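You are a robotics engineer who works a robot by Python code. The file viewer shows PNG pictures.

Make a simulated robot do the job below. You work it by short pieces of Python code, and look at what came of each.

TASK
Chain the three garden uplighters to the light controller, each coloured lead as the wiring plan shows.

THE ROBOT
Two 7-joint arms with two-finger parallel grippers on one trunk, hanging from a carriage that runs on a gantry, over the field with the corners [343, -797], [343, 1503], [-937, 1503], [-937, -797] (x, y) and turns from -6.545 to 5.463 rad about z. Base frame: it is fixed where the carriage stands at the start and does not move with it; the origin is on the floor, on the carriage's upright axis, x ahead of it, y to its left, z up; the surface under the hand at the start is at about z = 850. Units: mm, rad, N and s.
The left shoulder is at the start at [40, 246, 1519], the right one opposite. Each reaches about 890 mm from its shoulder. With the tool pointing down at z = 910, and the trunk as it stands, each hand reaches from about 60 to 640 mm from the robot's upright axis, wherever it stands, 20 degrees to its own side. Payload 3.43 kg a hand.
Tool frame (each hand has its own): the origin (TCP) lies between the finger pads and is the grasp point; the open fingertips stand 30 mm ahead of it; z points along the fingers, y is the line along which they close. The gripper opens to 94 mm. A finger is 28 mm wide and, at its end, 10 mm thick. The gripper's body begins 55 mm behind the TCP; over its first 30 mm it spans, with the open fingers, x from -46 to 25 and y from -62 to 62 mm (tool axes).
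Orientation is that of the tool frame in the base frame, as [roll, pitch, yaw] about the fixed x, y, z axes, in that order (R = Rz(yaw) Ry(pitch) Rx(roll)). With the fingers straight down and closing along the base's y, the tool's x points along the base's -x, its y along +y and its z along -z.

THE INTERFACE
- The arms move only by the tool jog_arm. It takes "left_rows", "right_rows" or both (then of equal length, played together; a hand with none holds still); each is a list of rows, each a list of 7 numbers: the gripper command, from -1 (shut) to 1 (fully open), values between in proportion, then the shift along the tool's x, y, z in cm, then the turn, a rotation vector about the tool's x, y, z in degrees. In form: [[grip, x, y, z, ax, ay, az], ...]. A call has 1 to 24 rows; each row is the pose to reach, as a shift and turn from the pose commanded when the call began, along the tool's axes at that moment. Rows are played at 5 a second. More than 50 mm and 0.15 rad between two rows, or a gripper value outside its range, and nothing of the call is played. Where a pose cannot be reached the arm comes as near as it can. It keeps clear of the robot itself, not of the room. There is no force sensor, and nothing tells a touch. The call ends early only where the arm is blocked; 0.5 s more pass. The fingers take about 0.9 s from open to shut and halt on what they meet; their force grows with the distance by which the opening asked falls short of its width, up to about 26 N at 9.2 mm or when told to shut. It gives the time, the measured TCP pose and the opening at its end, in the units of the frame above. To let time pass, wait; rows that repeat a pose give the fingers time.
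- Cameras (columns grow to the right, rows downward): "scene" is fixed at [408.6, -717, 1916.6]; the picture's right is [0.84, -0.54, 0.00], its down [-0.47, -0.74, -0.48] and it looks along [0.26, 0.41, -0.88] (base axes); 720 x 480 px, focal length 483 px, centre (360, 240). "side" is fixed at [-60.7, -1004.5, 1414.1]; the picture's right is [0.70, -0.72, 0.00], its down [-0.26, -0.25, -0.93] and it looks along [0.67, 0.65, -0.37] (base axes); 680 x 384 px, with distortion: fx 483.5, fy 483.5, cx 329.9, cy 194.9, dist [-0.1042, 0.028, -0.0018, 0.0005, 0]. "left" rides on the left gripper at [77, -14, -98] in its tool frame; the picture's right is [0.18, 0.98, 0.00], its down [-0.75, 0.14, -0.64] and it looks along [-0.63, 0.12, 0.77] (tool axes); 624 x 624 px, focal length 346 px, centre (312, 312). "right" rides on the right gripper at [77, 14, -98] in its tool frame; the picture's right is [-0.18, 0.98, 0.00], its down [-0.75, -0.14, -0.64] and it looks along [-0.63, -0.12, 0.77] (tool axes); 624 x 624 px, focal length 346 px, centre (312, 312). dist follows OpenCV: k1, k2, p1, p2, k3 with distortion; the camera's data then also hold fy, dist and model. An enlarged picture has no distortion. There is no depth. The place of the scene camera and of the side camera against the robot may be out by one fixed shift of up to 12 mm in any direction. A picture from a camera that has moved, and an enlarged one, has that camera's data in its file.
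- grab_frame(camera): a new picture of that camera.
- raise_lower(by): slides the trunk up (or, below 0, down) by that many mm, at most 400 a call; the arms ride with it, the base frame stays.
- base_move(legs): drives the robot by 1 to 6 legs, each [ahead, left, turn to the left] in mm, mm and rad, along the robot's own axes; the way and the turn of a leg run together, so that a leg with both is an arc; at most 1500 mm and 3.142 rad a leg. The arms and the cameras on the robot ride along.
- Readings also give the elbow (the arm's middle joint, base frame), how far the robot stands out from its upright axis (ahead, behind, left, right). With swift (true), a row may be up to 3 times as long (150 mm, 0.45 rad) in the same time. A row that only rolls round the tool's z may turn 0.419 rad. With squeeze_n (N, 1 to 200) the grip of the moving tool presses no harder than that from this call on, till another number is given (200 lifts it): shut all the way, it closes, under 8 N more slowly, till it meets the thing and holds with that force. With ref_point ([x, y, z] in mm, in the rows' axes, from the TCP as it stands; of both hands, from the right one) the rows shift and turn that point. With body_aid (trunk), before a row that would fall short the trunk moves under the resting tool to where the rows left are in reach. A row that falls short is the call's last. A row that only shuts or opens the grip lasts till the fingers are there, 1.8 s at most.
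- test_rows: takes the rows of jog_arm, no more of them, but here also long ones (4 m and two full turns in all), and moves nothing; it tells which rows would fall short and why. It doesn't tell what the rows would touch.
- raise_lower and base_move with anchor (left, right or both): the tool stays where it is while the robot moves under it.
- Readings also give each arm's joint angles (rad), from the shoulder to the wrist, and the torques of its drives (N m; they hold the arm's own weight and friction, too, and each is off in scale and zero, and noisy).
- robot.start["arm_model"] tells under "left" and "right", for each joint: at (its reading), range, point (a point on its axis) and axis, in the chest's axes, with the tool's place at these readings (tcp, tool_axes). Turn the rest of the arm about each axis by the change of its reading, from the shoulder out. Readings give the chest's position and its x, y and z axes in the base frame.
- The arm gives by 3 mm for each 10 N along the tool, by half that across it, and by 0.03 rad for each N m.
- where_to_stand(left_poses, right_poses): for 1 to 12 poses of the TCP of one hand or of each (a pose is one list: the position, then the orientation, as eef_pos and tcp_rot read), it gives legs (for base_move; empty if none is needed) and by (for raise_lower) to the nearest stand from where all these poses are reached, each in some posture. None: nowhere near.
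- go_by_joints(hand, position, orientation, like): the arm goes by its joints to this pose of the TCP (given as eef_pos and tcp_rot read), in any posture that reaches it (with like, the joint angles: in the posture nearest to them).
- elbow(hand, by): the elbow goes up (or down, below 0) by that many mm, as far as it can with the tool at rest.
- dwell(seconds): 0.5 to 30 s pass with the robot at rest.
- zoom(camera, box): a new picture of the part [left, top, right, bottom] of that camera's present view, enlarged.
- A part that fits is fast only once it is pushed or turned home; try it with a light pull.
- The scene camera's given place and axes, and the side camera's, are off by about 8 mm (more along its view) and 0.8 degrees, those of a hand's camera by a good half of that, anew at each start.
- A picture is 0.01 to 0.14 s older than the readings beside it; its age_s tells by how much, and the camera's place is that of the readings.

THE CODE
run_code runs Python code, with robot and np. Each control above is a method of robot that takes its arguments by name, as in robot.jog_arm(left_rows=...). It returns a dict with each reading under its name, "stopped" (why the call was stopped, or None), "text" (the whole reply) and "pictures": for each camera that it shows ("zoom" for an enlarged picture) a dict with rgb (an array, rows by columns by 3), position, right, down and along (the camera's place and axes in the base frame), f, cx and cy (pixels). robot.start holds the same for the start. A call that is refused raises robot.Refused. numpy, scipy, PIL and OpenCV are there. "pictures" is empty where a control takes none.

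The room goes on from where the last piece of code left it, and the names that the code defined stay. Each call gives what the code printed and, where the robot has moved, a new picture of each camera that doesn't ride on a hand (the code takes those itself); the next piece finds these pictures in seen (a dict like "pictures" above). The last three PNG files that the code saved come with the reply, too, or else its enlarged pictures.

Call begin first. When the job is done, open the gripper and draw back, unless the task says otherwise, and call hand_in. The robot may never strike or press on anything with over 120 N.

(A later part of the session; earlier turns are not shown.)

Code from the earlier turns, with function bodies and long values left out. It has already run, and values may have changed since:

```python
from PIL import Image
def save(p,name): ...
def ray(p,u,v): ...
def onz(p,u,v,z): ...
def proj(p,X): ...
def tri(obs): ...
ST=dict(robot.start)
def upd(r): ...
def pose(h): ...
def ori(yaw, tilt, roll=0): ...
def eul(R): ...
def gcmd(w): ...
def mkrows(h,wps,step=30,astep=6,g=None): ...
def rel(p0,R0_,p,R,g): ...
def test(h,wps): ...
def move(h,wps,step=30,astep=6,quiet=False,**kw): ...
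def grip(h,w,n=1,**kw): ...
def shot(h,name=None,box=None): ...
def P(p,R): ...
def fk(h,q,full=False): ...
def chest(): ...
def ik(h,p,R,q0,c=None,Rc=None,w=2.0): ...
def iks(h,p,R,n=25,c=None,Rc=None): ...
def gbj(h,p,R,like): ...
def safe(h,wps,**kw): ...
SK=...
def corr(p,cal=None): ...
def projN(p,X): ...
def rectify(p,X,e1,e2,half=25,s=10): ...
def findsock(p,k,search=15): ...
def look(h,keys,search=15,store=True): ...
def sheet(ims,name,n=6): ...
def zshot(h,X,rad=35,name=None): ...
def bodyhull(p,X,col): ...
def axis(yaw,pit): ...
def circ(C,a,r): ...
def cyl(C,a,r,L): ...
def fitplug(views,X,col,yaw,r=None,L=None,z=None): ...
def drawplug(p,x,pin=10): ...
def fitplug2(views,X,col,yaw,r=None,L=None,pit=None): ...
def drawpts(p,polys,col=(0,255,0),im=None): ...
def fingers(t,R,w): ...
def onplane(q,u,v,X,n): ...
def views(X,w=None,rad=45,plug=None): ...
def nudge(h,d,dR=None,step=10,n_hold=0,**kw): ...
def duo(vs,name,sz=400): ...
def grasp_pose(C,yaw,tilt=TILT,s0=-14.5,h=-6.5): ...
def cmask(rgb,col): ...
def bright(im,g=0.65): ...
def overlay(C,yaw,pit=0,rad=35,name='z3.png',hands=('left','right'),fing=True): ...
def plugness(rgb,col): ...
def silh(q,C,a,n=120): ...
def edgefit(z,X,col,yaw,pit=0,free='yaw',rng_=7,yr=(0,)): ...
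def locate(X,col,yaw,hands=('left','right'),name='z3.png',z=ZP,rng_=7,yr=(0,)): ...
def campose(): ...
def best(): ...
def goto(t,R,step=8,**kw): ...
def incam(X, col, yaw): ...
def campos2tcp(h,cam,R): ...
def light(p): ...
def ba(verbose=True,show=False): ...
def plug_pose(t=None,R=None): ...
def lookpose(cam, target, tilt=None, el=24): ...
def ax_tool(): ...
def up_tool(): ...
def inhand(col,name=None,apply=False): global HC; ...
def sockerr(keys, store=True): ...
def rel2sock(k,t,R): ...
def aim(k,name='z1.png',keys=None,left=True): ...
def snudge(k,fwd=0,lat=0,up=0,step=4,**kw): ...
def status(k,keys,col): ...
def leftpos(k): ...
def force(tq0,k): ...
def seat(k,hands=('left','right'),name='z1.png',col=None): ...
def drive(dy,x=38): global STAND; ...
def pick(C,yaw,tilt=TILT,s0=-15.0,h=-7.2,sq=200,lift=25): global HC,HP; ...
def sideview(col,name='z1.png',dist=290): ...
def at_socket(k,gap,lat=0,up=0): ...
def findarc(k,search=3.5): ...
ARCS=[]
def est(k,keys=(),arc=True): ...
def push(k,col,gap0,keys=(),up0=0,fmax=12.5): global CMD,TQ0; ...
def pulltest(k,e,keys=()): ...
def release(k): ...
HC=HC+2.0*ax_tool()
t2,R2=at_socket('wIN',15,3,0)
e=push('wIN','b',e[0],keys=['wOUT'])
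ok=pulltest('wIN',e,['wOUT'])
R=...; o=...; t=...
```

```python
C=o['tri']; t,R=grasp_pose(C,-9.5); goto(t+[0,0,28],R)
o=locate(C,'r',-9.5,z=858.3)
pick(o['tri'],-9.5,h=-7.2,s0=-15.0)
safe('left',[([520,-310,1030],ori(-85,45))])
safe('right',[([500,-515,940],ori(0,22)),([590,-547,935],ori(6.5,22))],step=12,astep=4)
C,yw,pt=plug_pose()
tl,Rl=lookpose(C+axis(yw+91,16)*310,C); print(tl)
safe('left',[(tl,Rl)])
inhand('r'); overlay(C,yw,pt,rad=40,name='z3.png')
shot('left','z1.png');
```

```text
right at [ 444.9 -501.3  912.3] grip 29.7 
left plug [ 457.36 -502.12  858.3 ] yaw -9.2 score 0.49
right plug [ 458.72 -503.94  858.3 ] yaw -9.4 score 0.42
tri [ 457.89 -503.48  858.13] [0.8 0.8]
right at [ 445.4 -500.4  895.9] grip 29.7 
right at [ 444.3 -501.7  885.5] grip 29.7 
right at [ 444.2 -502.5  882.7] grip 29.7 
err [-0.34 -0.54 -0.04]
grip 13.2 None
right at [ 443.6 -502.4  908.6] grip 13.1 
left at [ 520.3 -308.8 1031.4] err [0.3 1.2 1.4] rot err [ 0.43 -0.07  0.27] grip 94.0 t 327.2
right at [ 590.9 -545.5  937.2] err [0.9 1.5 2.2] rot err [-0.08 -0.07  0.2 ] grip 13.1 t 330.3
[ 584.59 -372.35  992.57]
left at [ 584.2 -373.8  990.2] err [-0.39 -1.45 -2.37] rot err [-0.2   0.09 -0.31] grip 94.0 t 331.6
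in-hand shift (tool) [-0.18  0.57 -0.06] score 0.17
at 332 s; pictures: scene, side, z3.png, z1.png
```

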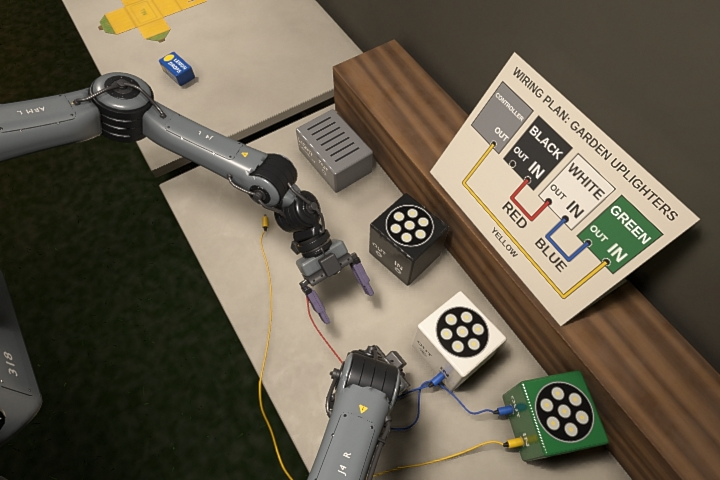

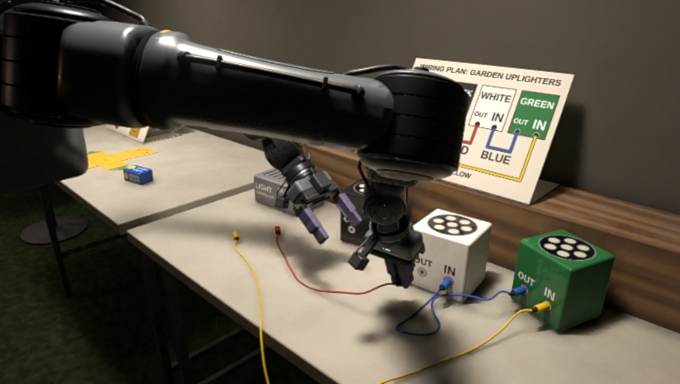

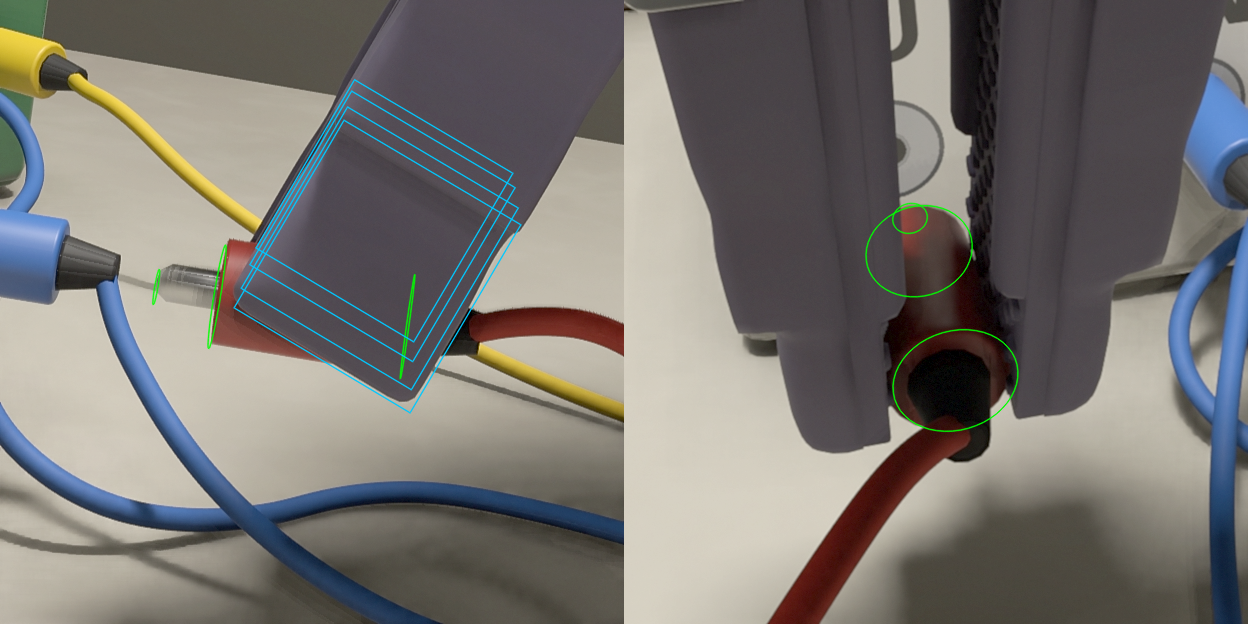

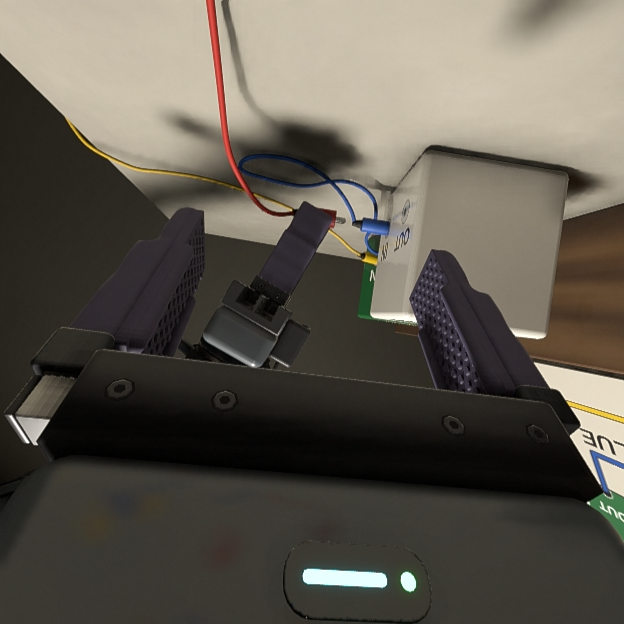

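```python
inhand('r',apply=True); print(HC)
def lineup(k,keys=()):
    t,R=at_socket(k,26,3,0); t2,R2=at_socket(k,19,2.5,0)
    safe('right',[(t,R),(t2,R2)],step=8,astep=4); print(ST['right_joint angles'])
    e=est(k,keys)
    snudge(k,e[0]-13,-e[1],-e[2]); e=est(k,keys)
    snudge(k,e[0]-9.5,-e[1]*.7,-e[2]*.7); e=est(k,keys)
    snudge(k,e[0]-6.5,-e[1]*.5,-e[2]*.5); e=est(k,keys)
    sheet(ARCS,'z2.png',4); ARCS.clear()
    X,yaw=SK[k]; z=zshot('left',X-axis(yaw,0)*12,30); t,R=best(); C,yw,pt=plug_pose(t,R)
    Image.fromarray(bright(z['rgb'],.8)[::-1,::-1]).save('z1.png')
    return e
e=lineup('wOUT')
```

```text
in-hand shift (tool) [-0.2   0.56 -0.08] score 0.17
[-2.8   0.56 28.87]
right at [ 621.7 -541.9  920.7] err [-0.37  0.36 -0.49] rot err [-0.08 -0.07  0.03] grip 13.1 t 333.0
[1.312, 0.792, -1.808, 1.473, -0.789, -0.333, 2.047]
  gap,lat,up [19.73  1.7  -0.65] ang [0.17 0.13] | readings [19.58  2.85 -0.56] ['wOUT']
right at [ 628.7 -544.3  920.7] grip 13.1 
  gap,lat,up [11.93  0.03  0.31] ang [0.18 0.16] | readings [12.27 -0.11 -0.28] ['wOUT']
right at [ 631.  -542.2  920.3] grip 13.1 
  gap,lat,up [ 9.4   0.88 -0.57] ang [0.12 0.09] | readings [ 9.67  1.41 -1.12] ['wOUT']
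right at [ 633.4 -544.   921.4] grip 13.1 
  gap,lat,up [ 6.94 -0.48  0.48] ang [0.05 0.14] | readings [ 7.16 -0.37  0.1 ] ['wOUT']
at 335 s; pictures: scene, side, z2.png, z1.png
```

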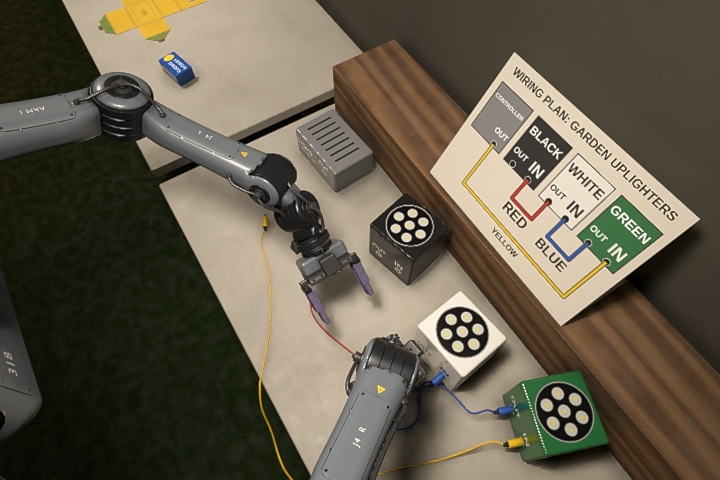

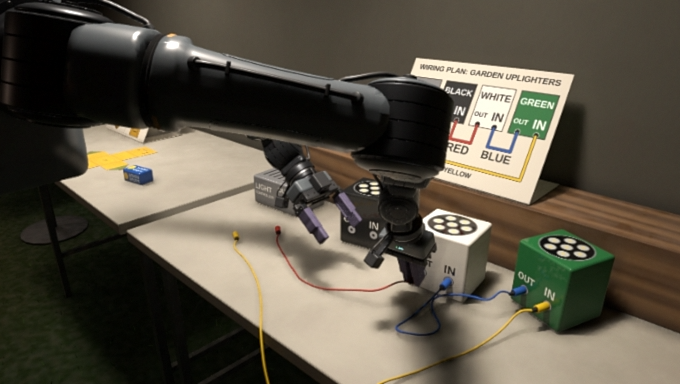

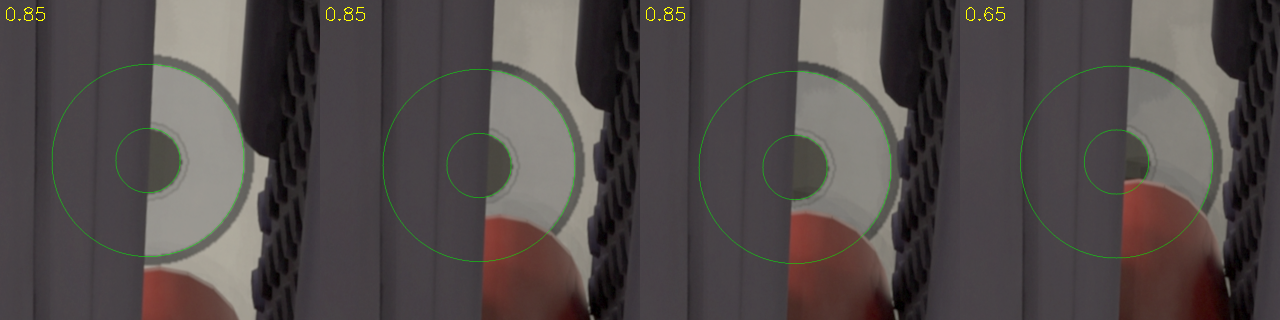

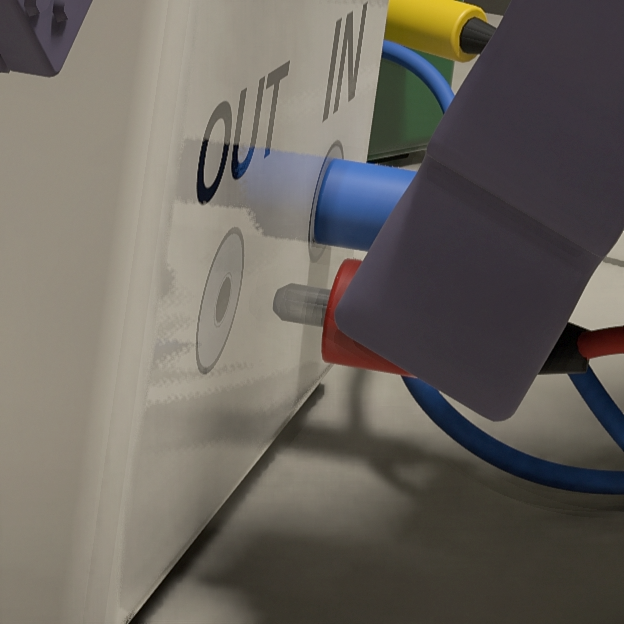

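```python
e=push('wOUT','r',e[0],up0=-0.45)
aim('wOUT',keys=['kIN']);
```

```text
right at [ 638.5 -543.4  919.7] grip 13.1 
right at [ 639.7 -542.2  920.5] grip 13.1 
  gap,lat,up [ 1.07  0.32 -1.37] ang [0.02 0.14] | readings [ 1.08  0.31 -1.39] []
  cmd 0.5 force [-0.75 -0.24  1.18]
right at [ 642.2 -542.7  919.4] grip 13.1 
  gap,lat,up [-1.07 -0.13 -1.54] ang [0.18 0.13] | readings [-1.08 -0.17 -1.52] []
  cmd -1.5 force [-0.74 -0.71  1.48]
right at [ 643.4 -542.2  920.3] grip 13.1 
  gap,lat,up [-2.37  0.3  -1.02] ang [0.22 0.08] | readings [-2.37  0.27 -1.03] []
  cmd -3.5 force [ 1.04 -1.35  0.71]
right at [ 645.6 -542.3  920. ] grip 13.1 
  gap,lat,up [-3.82 -0.05 -1.42] ang [ 0.17 -0.05] | readings [-3.83  0.02 -1.4 ] []
  cmd -5.5 force [ 1.67 -1.21  2.45]
right at [ 645.6 -541.7  920. ] grip 13.1 
  gap,lat,up [-4.02  1.   -0.83] ang [ 0.24 -0.22] | readings [-4.03  1.02 -0.82] []
  cmd -7.5 force [ 3.26 -1.57  2.28]
right at [ 646.3 -540.9  919.7] grip 13.1 
  gap,lat,up [-4.95  0.73 -1.18] ang [ 0.25 -0.21] | readings [-4.94  0.79 -1.19] []
  cmd -9.0 force [ 4.61 -2.28  1.49]
right at [ 646.8 -540.8  919.7] grip 13.1 
  gap,lat,up [-5.3   0.68 -1.54] ang [ 0.24 -0.42] | readings [-5.32  0.67 -1.52] []
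  cmd -10.5 force [ 6.72 -1.77 -0.37]
right at [ 647.3 -541.3  920.2] grip 13.1 
  gap,lat,up [-6.55  0.43 -0.97] ang [ 0.33 -0.59] | readings [-6.58  0.41 -0.93] []
  cmd -12.0 force [ 9.27 -1.71 -1.75]
right at [ 650.3 -541.9  919.4] grip 13.1 
  gap,lat,up [-8.76  0.55 -1.43] ang [ 0.34 -0.41] | readings [-8.78  0.56 -1.41] []
  cmd -13.5 force [ 7.69 -1.87 -1.53]
right at [ 652.  -541.1  919. ] grip 13.1 
  gap,lat,up [-10.33  -0.12  -1.79] ang [ 0.2  -0.38] | readings [-10.31  -0.13  -1.82] []
  cmd -15.0 force [ 5.93 -1.5   0.81]
right at [ 652.3 -541.2  919.1] grip 13.1 
  gap,lat,up [-10.85   0.41  -1.6 ] ang [ 0.35 -0.61] | readings [-10.86   0.41  -1.59] []
  cmd -16.5 force [ 7.68 -2.29  0.45]
right at [ 652.4 -541.1  919.2] grip 13.1 
  gap,lat,up [-10.8    0.75  -1.42] ang [ 0.33 -0.75] | readings [-10.78   0.74  -1.45] []
  cmd -18.0 force [ 9.81 -2.38  0.67]
right at [ 651.9 -541.2  921.4] grip 13.1 
  gap,lat,up [-10.45   0.29  -0.94] ang [ 0.31 -0.98] | readings [-10.46   0.29  -0.94] []
  cmd -19.5 force [13.17 -2.98 -0.86]
in-hand shift (tool) [0.03 0.   0.03] score 0.22
seen [] gap,lat,up [-10.45   0.29  -0.94] yaw,pitch [ 0.31 -0.98]
at 342 s; pictures: scene, side, z1.png
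```

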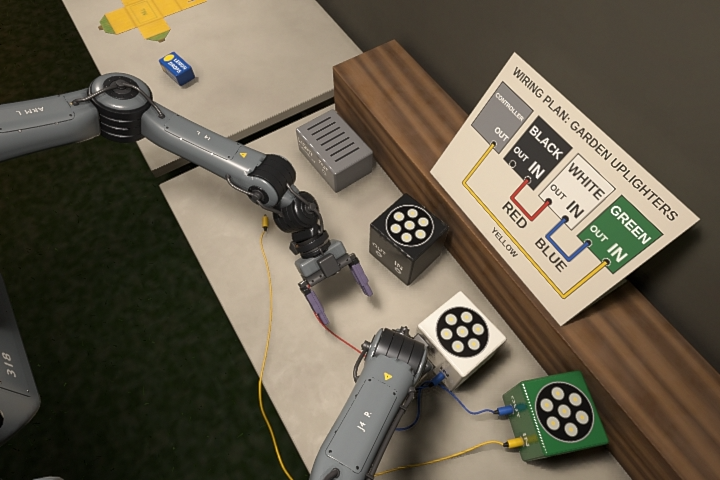

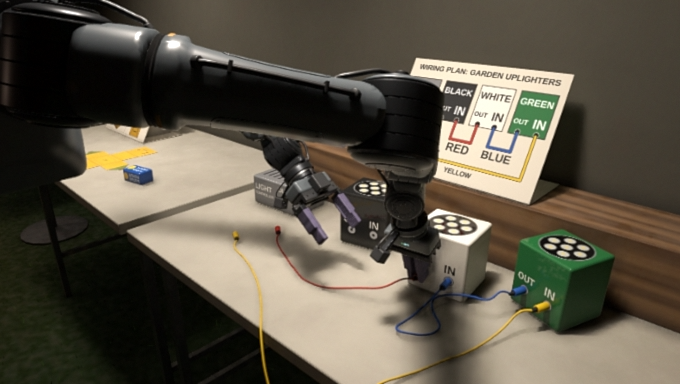

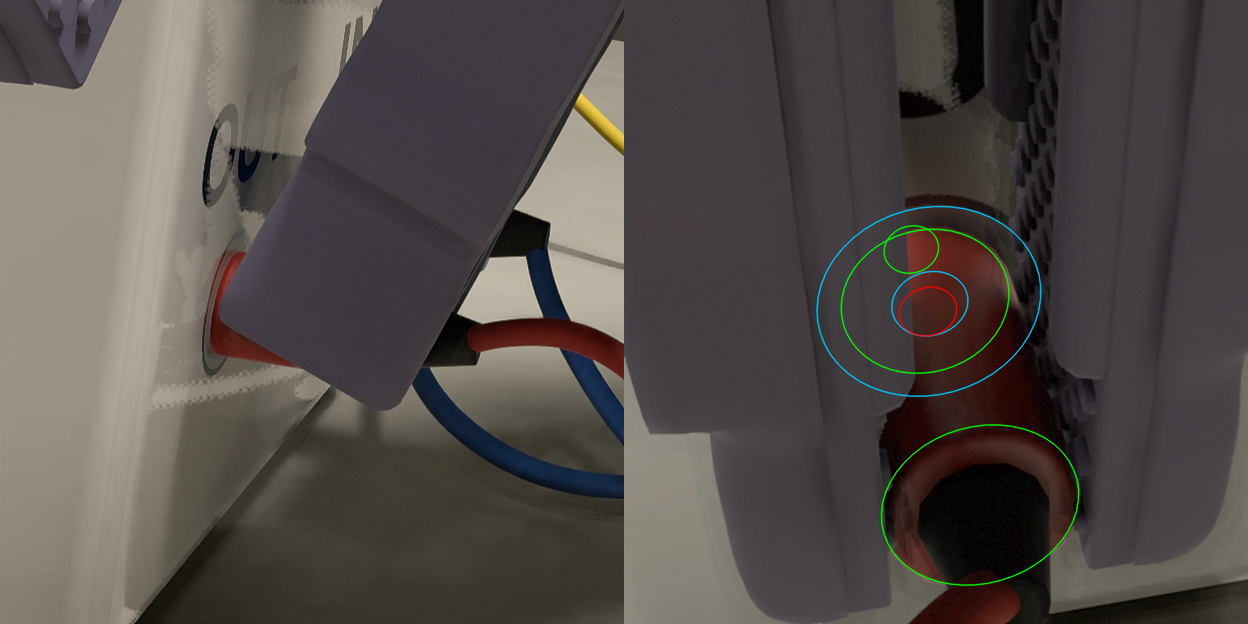

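```python
ok=pulltest('wOUT',e); print(ok)
if ok:
    release('wOUT'); seat('wOUT')
    safe('left',[([550,-130,1090],ori(-80,35))])
    safe('right',[([570,-500,1060],ori(25,20))])
    drive(190)
    ims=look('right',['kIN','kOUT','cOUT'],search=10)[0]+look('left',['kOUT','kIN','cOUT'],search=10)[0]
    sheet(ims,'z2.png'); ba(verbose=False); shot('left','z3.png')
```

```text
lag 9.045879780955271
right at [ 651.5 -541.1  921.1] grip 13.1 
  gap,lat,up [-10.1   -0.03  -0.24] ang [ 0.12 -0.22] | readings [-10.13   0.01  -0.2 ] []
  force [ 0.77 -1.48  3.03]
right at [ 652.2 -540.4  921.1] grip 13.3 
  gap,lat,up [-11.13   1.33  -0.14] ang [0.12 0.26] | readings [-11.16   1.35  -0.1 ] []
  force [-5.26 -1.02  5.93]
right at [ 652.2 -540.4  921.3] grip 13.3 
  gap,lat,up [-10.67   0.8   -0.43] ang [0.11 0.01] | readings [-10.68   0.78  -0.42] []
  force [-2.73 -0.84  5.21]
True
grip 30.3 None
right at [ 646.4 -542.   931.7] grip 30.3 
right at [ 630.1 -544.6  987.1] grip 30.3 
left at [ 550.5 -129.6 1090.6] err [0.5 0.4 0.6] rot err [-0.43  0.09  0.21] grip 94.0 t 349.4
right at [ 568.7 -499.6 1059.4] err [-1.3  0.4 -0.6] rot err [-0.15 -0.13 -0.23] grip 30.3 t 350.7
None [32.7, -71.3, 0.002] [ 550.8   56.4 1089.6] [ 569.5 -312.4 1059.4]
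at 353 s; pictures: scene, side, z1.png, z2.png, z3.png
```

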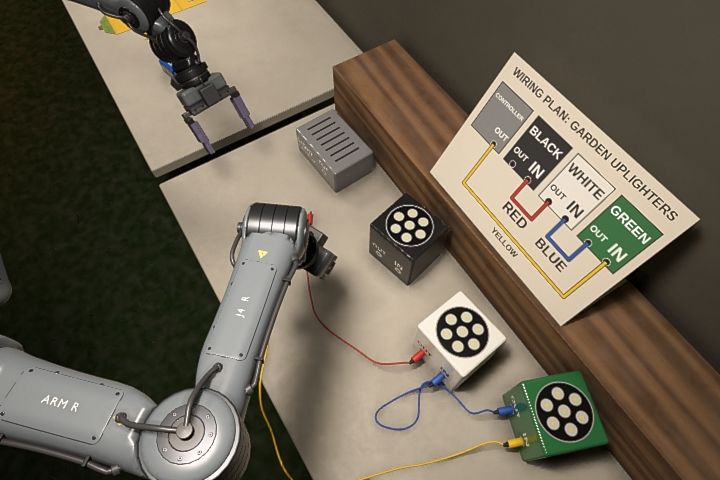

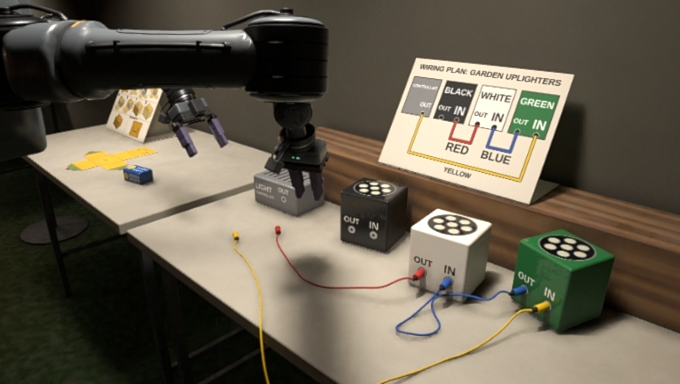

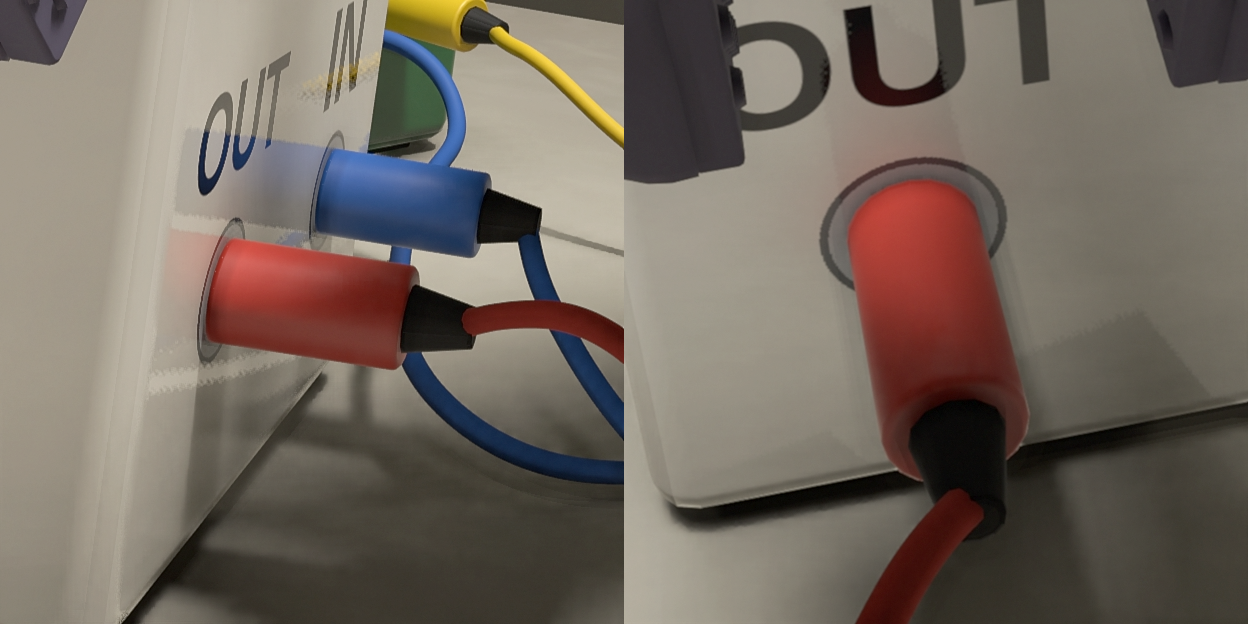

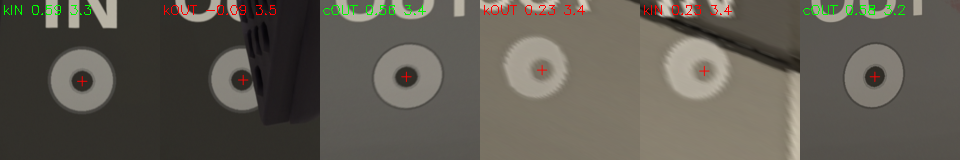

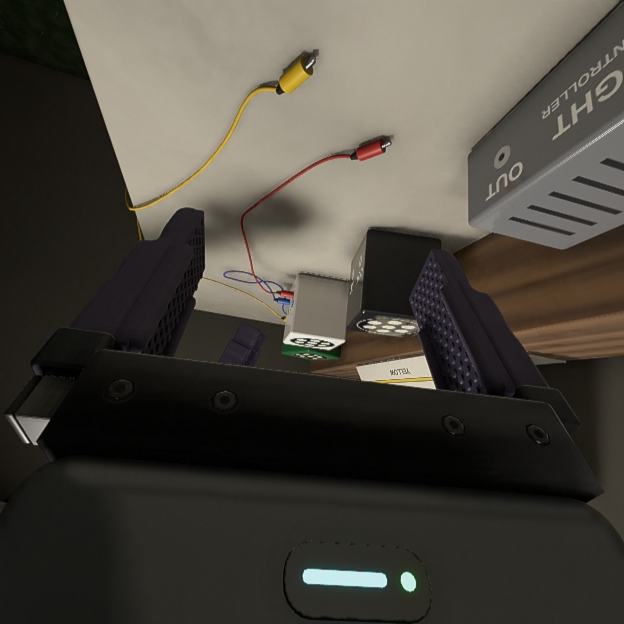

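```python
p=shot('left'); C=onz(corr(p),371,149,858.3); a=onz(corr(p),392,143,858.3)-onz(corr(p),352,156,858.3); yw=np.degrees(np.arctan2(a[1],a[0])); print(C,yw)
t,R=grasp_pose(C,yw)
tl,Rl=lookpose(C+axis(125,33)*330,C); print(tl)
safe('left',[(tl,Rl)])
safe('right',[([600,-200,1000],ori(45,20)),(t+[0,0,30],R)]); print(ST['right_joint angles'])
o=locate(C,'r',yw,z=858.3,yr=(-10,0,10))
```

```text
[ 643.21 -107.77  858.3 ] 50.50103980737813
[555.57  23.79 997.78]
left at [555.7  24.1 996.8] err [ 0.13  0.31 -0.98] rot err [ 0.01 -0.14 -0.06] grip 94.0 t 353.8
right at [ 635.3 -117.1  915. ] err [0.2  0.51 1.04] rot err [ 0.19 -0.05 -0.24] grip 30.3 t 356.2
[1.335, 0.316, -1.827, 1.208, -0.798, -0.093, 1.555]
left plug [ 644.71 -109.95  858.3 ] yaw 53.7 score 0.57
right plug [ 643.95 -111.88  858.3 ] yaw 53.8 score 0.4
tri [ 645.14 -111.01  857.27] [0.36 0.36]
at 356 s; pictures: scene, side, z3.png
```

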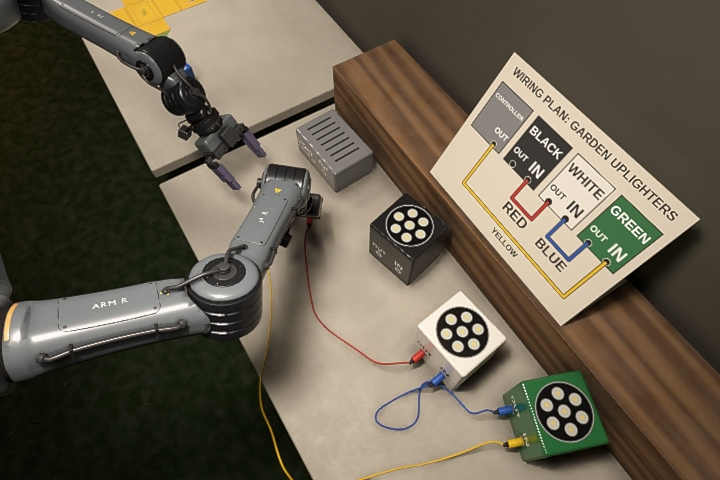

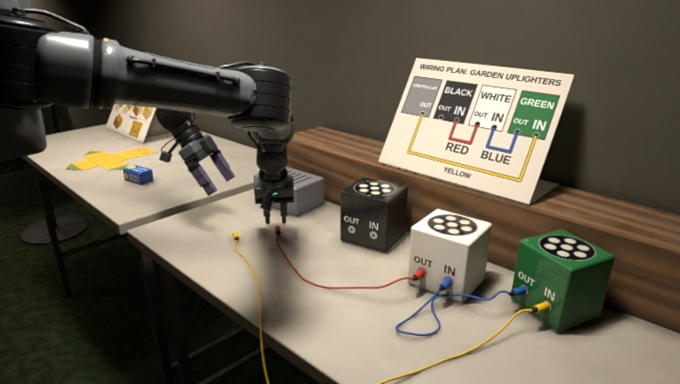

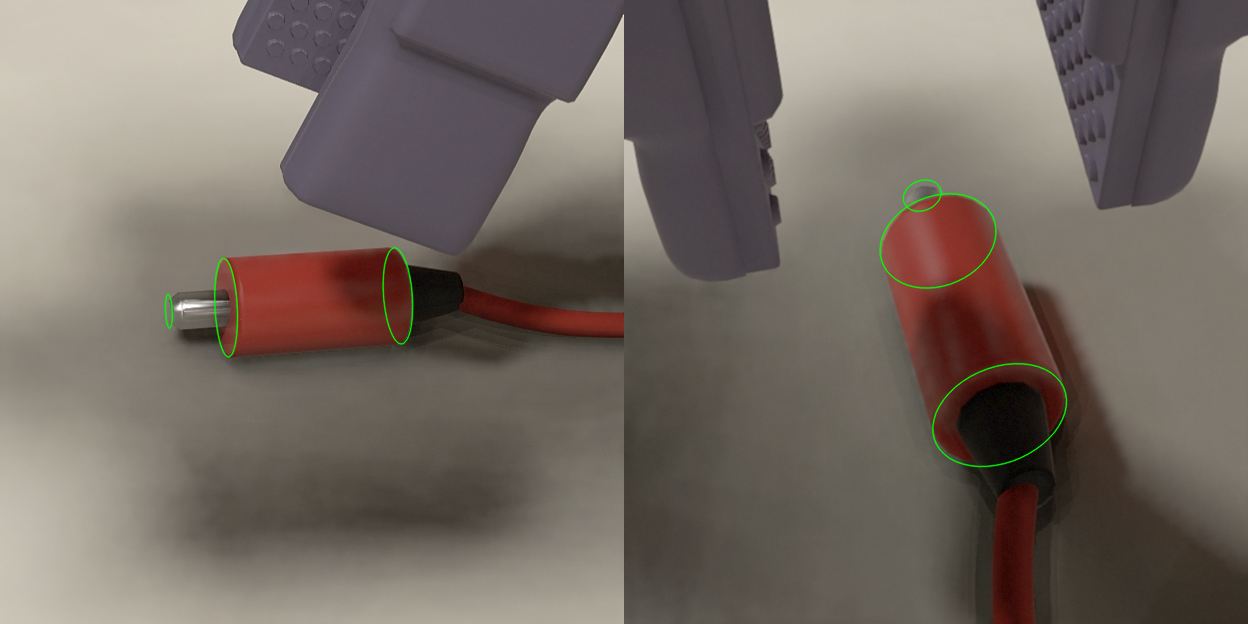

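```python
pick(o['tri'],53.7,h=-7.2,s0=-15.3)
safe('right',[([610,-180,960],ori(45,22)),([590,-300,975],ori(25,22)),([640,-378,940],ori(13.3,22))],step=12,astep=4)
C,yw,pt=plug_pose()
tl,Rl=lookpose(C+axis(yw+93,17)*320,C); print(tl)
safe('left',[(tl,Rl)])
inhand('r'); overlay(C,yw,pt,rad=40,name='z3.png')
shot('left','z1.png');
```

```text
right at [ 636.2 -121.2  896.4] grip 30.3 
right at [ 636.8 -122.8  886.3] grip 30.3 
right at [ 636.5 -121.3  883.2] grip 30.4 
err [ 0.07  0.32 -0.17]
grip 13.3 None
right at [ 637.5 -122.1  906.7] grip 13.3 
right at [ 639.4 -376.8  941.3] err [-0.6  1.2  1.3] rot err [-0.2   0.01 -0.05] grip 13.3 t 367.3
[ 605.32 -199.34 1002.9 ]
left at [ 606.  -199.6 1002.7] err [ 0.68 -0.26 -0.2 ] rot err [ 0.13  0.28 -0.24] grip 94.0 t 369.4
in-hand shift (tool) [-1.08  0.64 -0.8 ] score 0.19
at 369 s; pictures: scene, side, z3.png, z1.png
```

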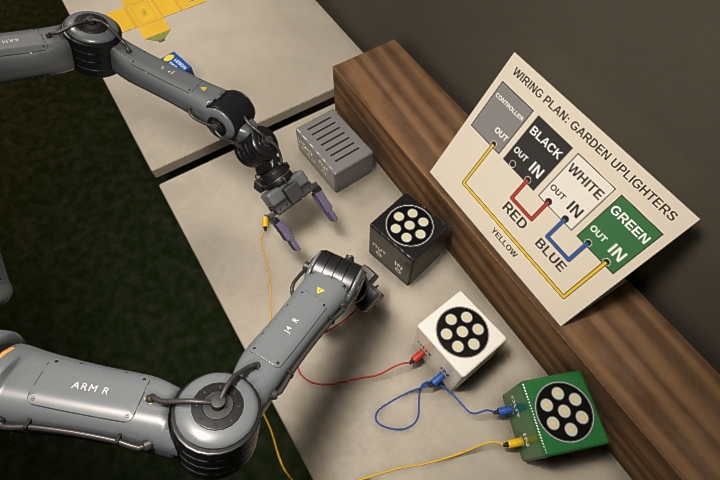

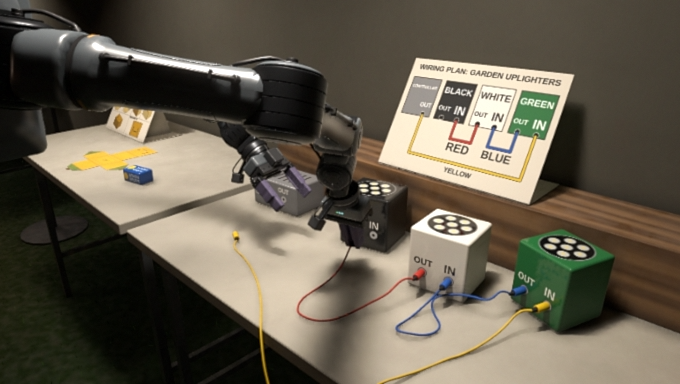

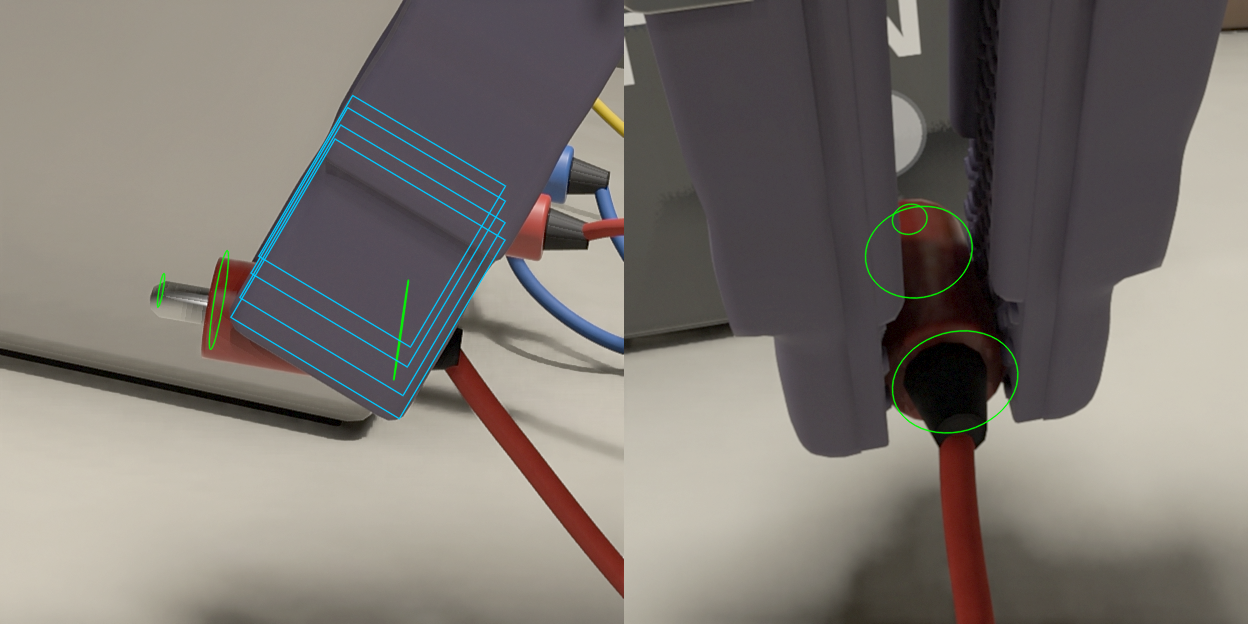

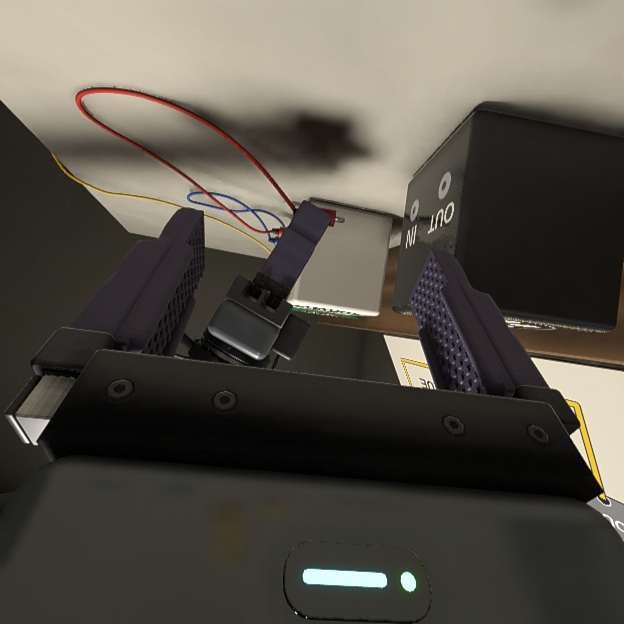

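```python
HC=HC+2.0*ax_tool(); inhand('r',apply=True); print(HC)
e=lineup('kIN',['kOUT'])
```

```text
in-hand shift (tool) [-0.13  0.4  -0.04] score 0.21
[-4.86  0.4  29.76]
right at [ 682.9 -367.6  919.4] err [ 0.52 -1.24 -0.97] rot err [-0.1   0.03  0.22] grip 13.3 t 371.3
[1.319, 0.675, -1.765, 1.175, -0.801, -0.147, 1.806]
  gap,lat,up [18.88  1.65 -1.12] ang [ 0.1  -0.04] | readings [18.51  1.75 -0.42] ['kOUT', 'kIN']
right at [ 690.3 -369.4  920.3] grip 13.3 
  gap,lat,up [12.27 -1.09 -0.08] ang [ 0.   -0.18] | readings [11.99 -1.9   0.39] ['kOUT', 'kIN']
right at [ 691.6 -366.2  920.7] grip 13.3 
  gap,lat,up [10.21  1.05  0.34] ang [ 0.12 -0.17] | readings [10.33  0.56  0.81] ['kOUT', 'kIN']
right at [ 695.8 -365.7  920.3] grip 13.3 
  gap,lat,up [ 6.35 -0.25 -0.56] ang [-0.08 -0.13] | readings [ 6.08  0.3  -0.1 ] ['kOUT', 'kIN']
at 373 s; pictures: scene, side, z2.png, z1.png
```

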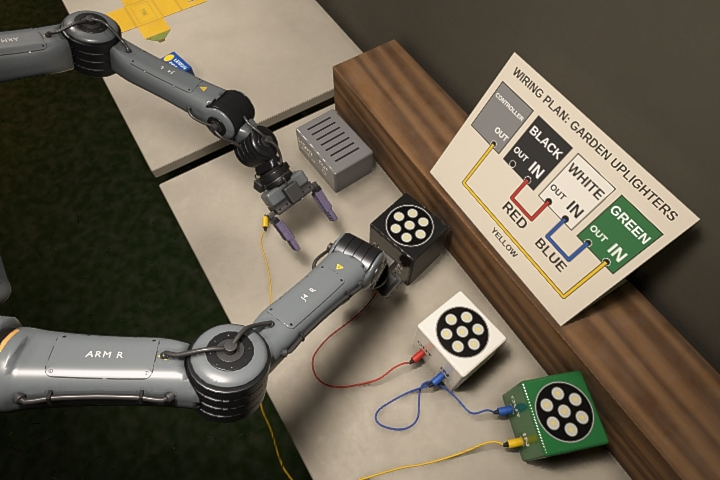

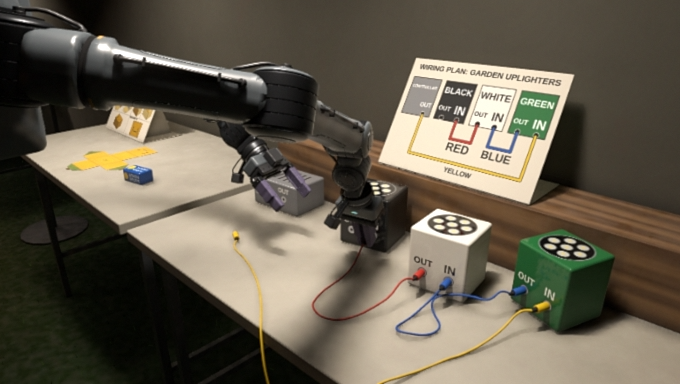

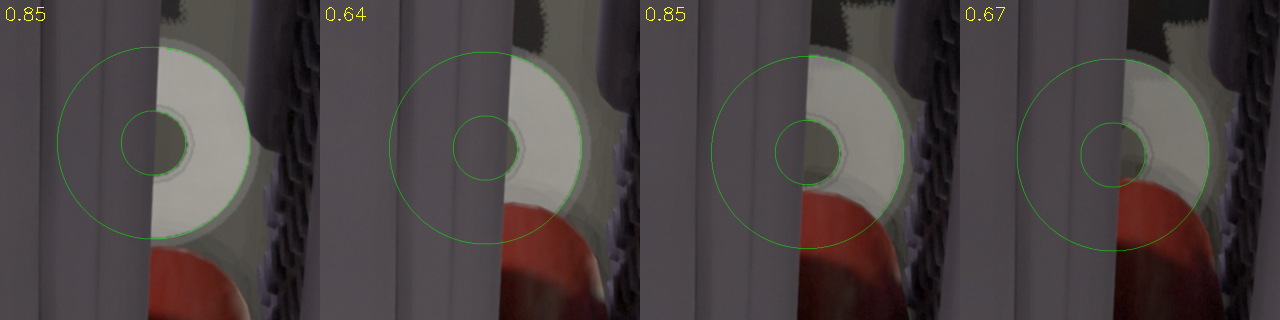

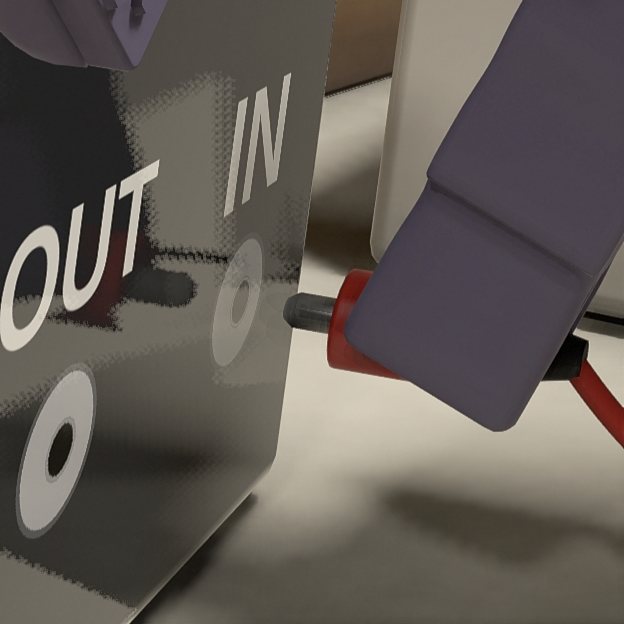

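```python
e=push('kIN','r',e[0],keys=['kOUT'],up0=0.2)
aim('kIN',keys=['kOUT']);
```

```text
right at [ 700.  -365.8  920. ] grip 13.3 
right at [ 701.5 -362.9  920.4] grip 13.3 
  gap,lat,up [ 0.38  0.82 -0.44] ang [ 0.01 -0.13] | readings [ 0.34  1.27 -0.13] ['kOUT']
  cmd 0.5 force [ 0.58 -0.1  -0.6 ]
right at [ 702.8 -364.3  920.5] grip 13.3 
  gap,lat,up [-1.36  0.12 -0.66] ang [ 0.1  -0.13] | readings [-1.42  0.87 -0.09] ['kOUT']
  cmd -1.5 force [ 0.46 -0.64  0.21]
right at [ 704.4 -363.4  919.4] grip 13.3 
  gap,lat,up [-2.61 -0.11 -0.83] ang [ 0.05 -0.22] | readings [-2.57 -0.02 -0.84] ['kOUT']
  cmd -3.5 force [ 1.59 -0.33  1.6 ]
right at [ 705.  -364.4  919.8] grip 13.3 
  gap,lat,up [-3.29 -0.39 -0.38] ang [ 0.09 -0.36] | readings [-3.67 -0.72  0.05] ['kOUT']
  cmd -5.5 force [ 2.93 -0.24  1.93]
right at [ 706.7 -363.1  920. ] grip 13.3 
  gap,lat,up [-5.04 -0.14 -0.62] ang [ 0.12 -0.54] | readings [-5.28 -0.19 -0.3 ] ['kOUT']
  cmd -7.5 force [ 4.92 -0.98  0.78]
right at [ 707.1 -363.   920. ] grip 13.3 
  gap,lat,up [-5.45 -0.16 -0.62] ang [ 0.13 -0.6 ] | readings [-5.64 -0.27 -0.38] ['kOUT']
  cmd -9.0 force [ 6.59 -0.94 -0.74]
right at [ 707.8 -364.3  919.8] grip 13.3 
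  gap,lat,up [-5.6  -0.37 -0.52] ang [ 0.21 -0.69] | readings [-5.64 -0.53 -0.5 ] ['kOUT']
  cmd -10.5 force [ 8.07 -0.93 -1.18]
right at [ 708.  -364.3  919.9] grip 13.3 
  gap,lat,up [-6.   -0.36 -0.78] ang [ 0.21 -0.88] | readings [-6.08 -0.93 -0.91] ['kOUT']
  cmd -12.0 force [ 8.52 -1.02  0.14]
right at [ 710.7 -362.5  921. ] grip 13.3 
  gap,lat,up [-8.59 -0.19 -0.51] ang [ 0.03 -0.82] | readings [-8.93 -0.12  0.04] ['kOUT']
  cmd -13.5 force [ 7.78 -1.18  0.6 ]
right at [ 712.5 -361.7  920.6] grip 13.3 
  gap,lat,up [-10.55  -0.03  -0.6 ] ang [ 0.14 -0.86] | readings [-10.9    0.22   0.08] ['kOUT']
  cmd -15.0 force [ 7.85 -0.66  1.19]
right at [ 712.6 -361.7  920.6] grip 13.3 
  gap,lat,up [-10.61  -0.02  -0.65] ang [ 0.13 -0.94] | readings [-10.96   0.23   0.04] ['kOUT']
  cmd -16.5 force [10.64 -1.2  -1.01]
right at [ 712.6 -361.7  920.6] grip 13.3 
  gap,lat,up [-10.66   0.07  -1.09] ang [ 0.05 -1.08] | readings [-10.69   0.38  -0.89] ['kOUT']
  cmd -18.0 force [12.67 -1.97 -1.92]
in-hand shift (tool) [ 0.09 -0.07  0.06] score 0.2
seen ['kOUT'] gap,lat,up [-10.66   0.01  -1.13] yaw,pitch [ 0.05 -1.08]
at 380 s; pictures: scene, side, z1.png
```

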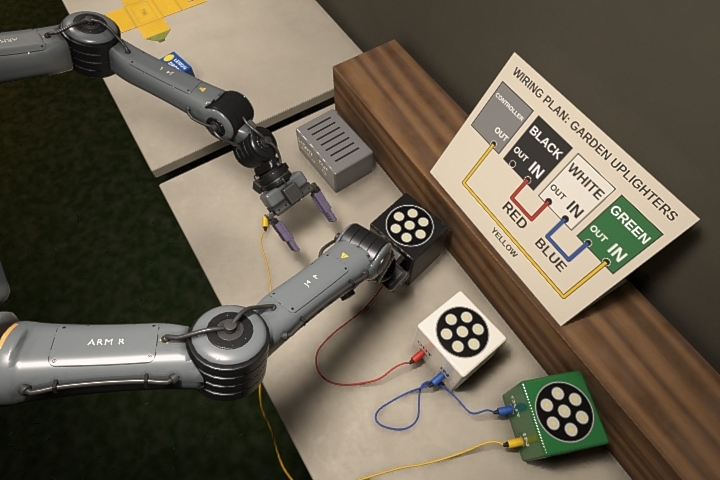

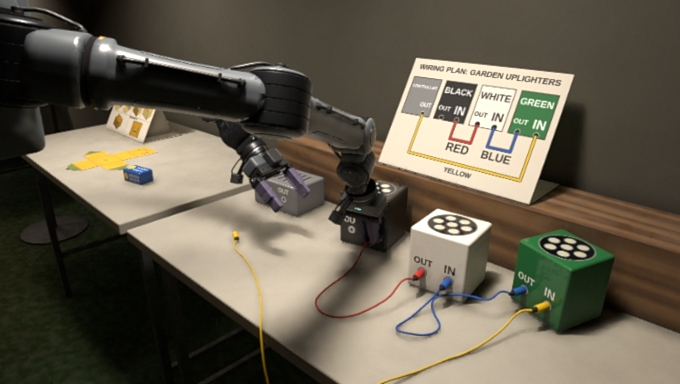

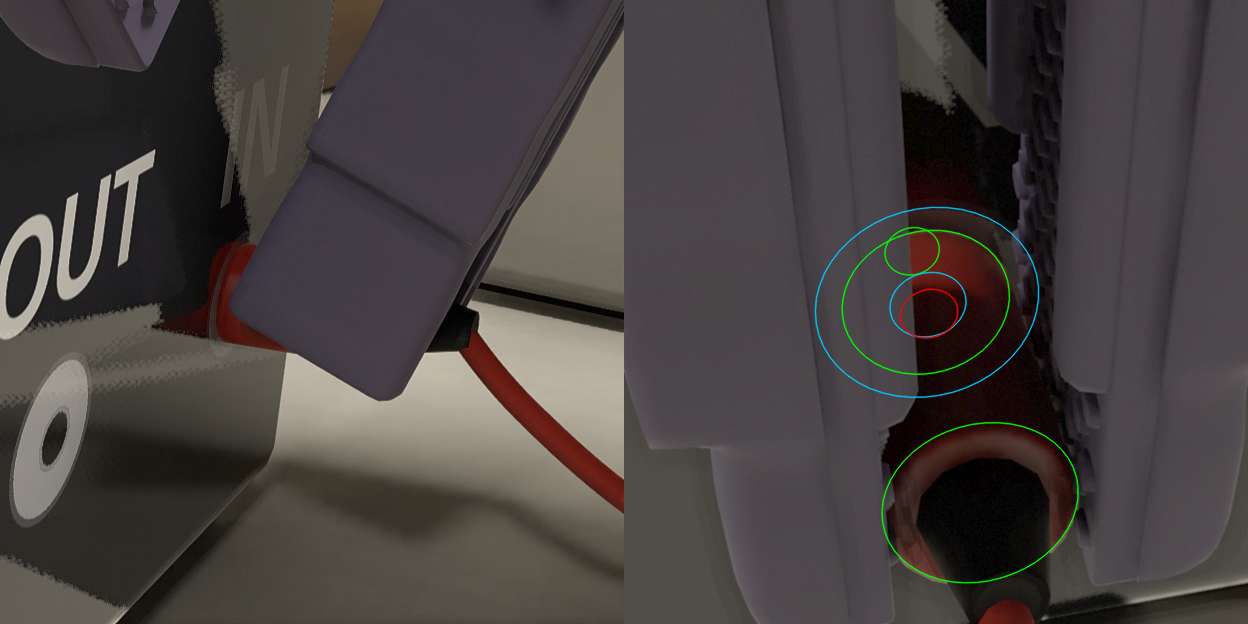

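```python
ok=pulltest('kIN',e,['kOUT']); print(ok)
if ok:
    release('kIN'); seat('kIN')
    safe('left',[([540,60,1100],ori(-70,30))])
    safe('right',[([570,-290,1050],ori(15,20))])
    drive(200)
    ims=look('right',['cOUT','kOUT'],search=10)[0]+look('left',['cOUT'],search=10)[0]
    safe('right',[([600,-30,1050],ori(0,20))])
    ims+=look('right',['cOUT','kOUT'],search=10)[0]
    ba(verbose=False); print(SK['cOUT'])
    grip('right',90); ims+=look('right',['cOUT'],search=10)[0]
    zc=zshot('right',SK['cOUT'][0]+[0,45,10],110,'z2.png')
    # top-down rectification at the lid's height
    im=rectify(zc,SK['cOUT'][0]+[20,45,46],np.array([0,-1.,0]),np.array([-1.,0,0]),half=110,s=3); Image.fromarray(im).save('z3.png')
```

```text
lag 7.340421519168515
right at [ 712.4 -361.6  920.4] grip 13.3 
  gap,lat,up [-10.85  -0.01  -0.82] ang [ 0.   -0.48] | readings [-11.19   0.11  -0.24] ['kOUT']
  force [2.22 0.11 4.08]
right at [ 712.1 -361.6  920.8] grip 13.3 
  gap,lat,up [-10.58   0.21   0.19] ang [-0.07 -0.14] | readings [-10.9    1.04   1.1 ] ['kOUT']
  force [-2.44  1.62  6.18]
right at [ 712.1 -361.7  920.9] grip 13.3 
  gap,lat,up [-10.09  -0.17   0.07] ang [-0.04 -0.33] | readings [-10.24  -0.08   0.32] ['kOUT']
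  force [1.22 0.2  3.48]
True
grip 30.4 None
right at [ 708.6 -363.5  931.7] grip 30.4 
right at [ 690.  -369.2  986.1] grip 30.4 
left at [ 540.5   60.5 1098.9] err [ 0.5  0.5 -1.1] rot err [-0.16  0.03  0.02] grip 94.0 t 387.3
right at [ 571.2 -291.  1049.9] err [ 1.2 -1.  -0.1] rot err [ 0.12 -0.32 -0.29] grip 30.4 t 388.9
None [34.1, 128.6, -0.007] [ 540.5  259.3 1098.6] [ 571.1  -93.4 1050.3]
right at [ 598.3  -30.5 1049.6] err [-1.7 -0.5 -0.4] rot err [-0.19  0.12  0.19] grip 30.4 t 391.9
[array([734.43, -28.85, 895.14]), 0]
grip 90.3 None
at 393 s; pictures: scene, side, z1.png, z2.png, z3.png
```

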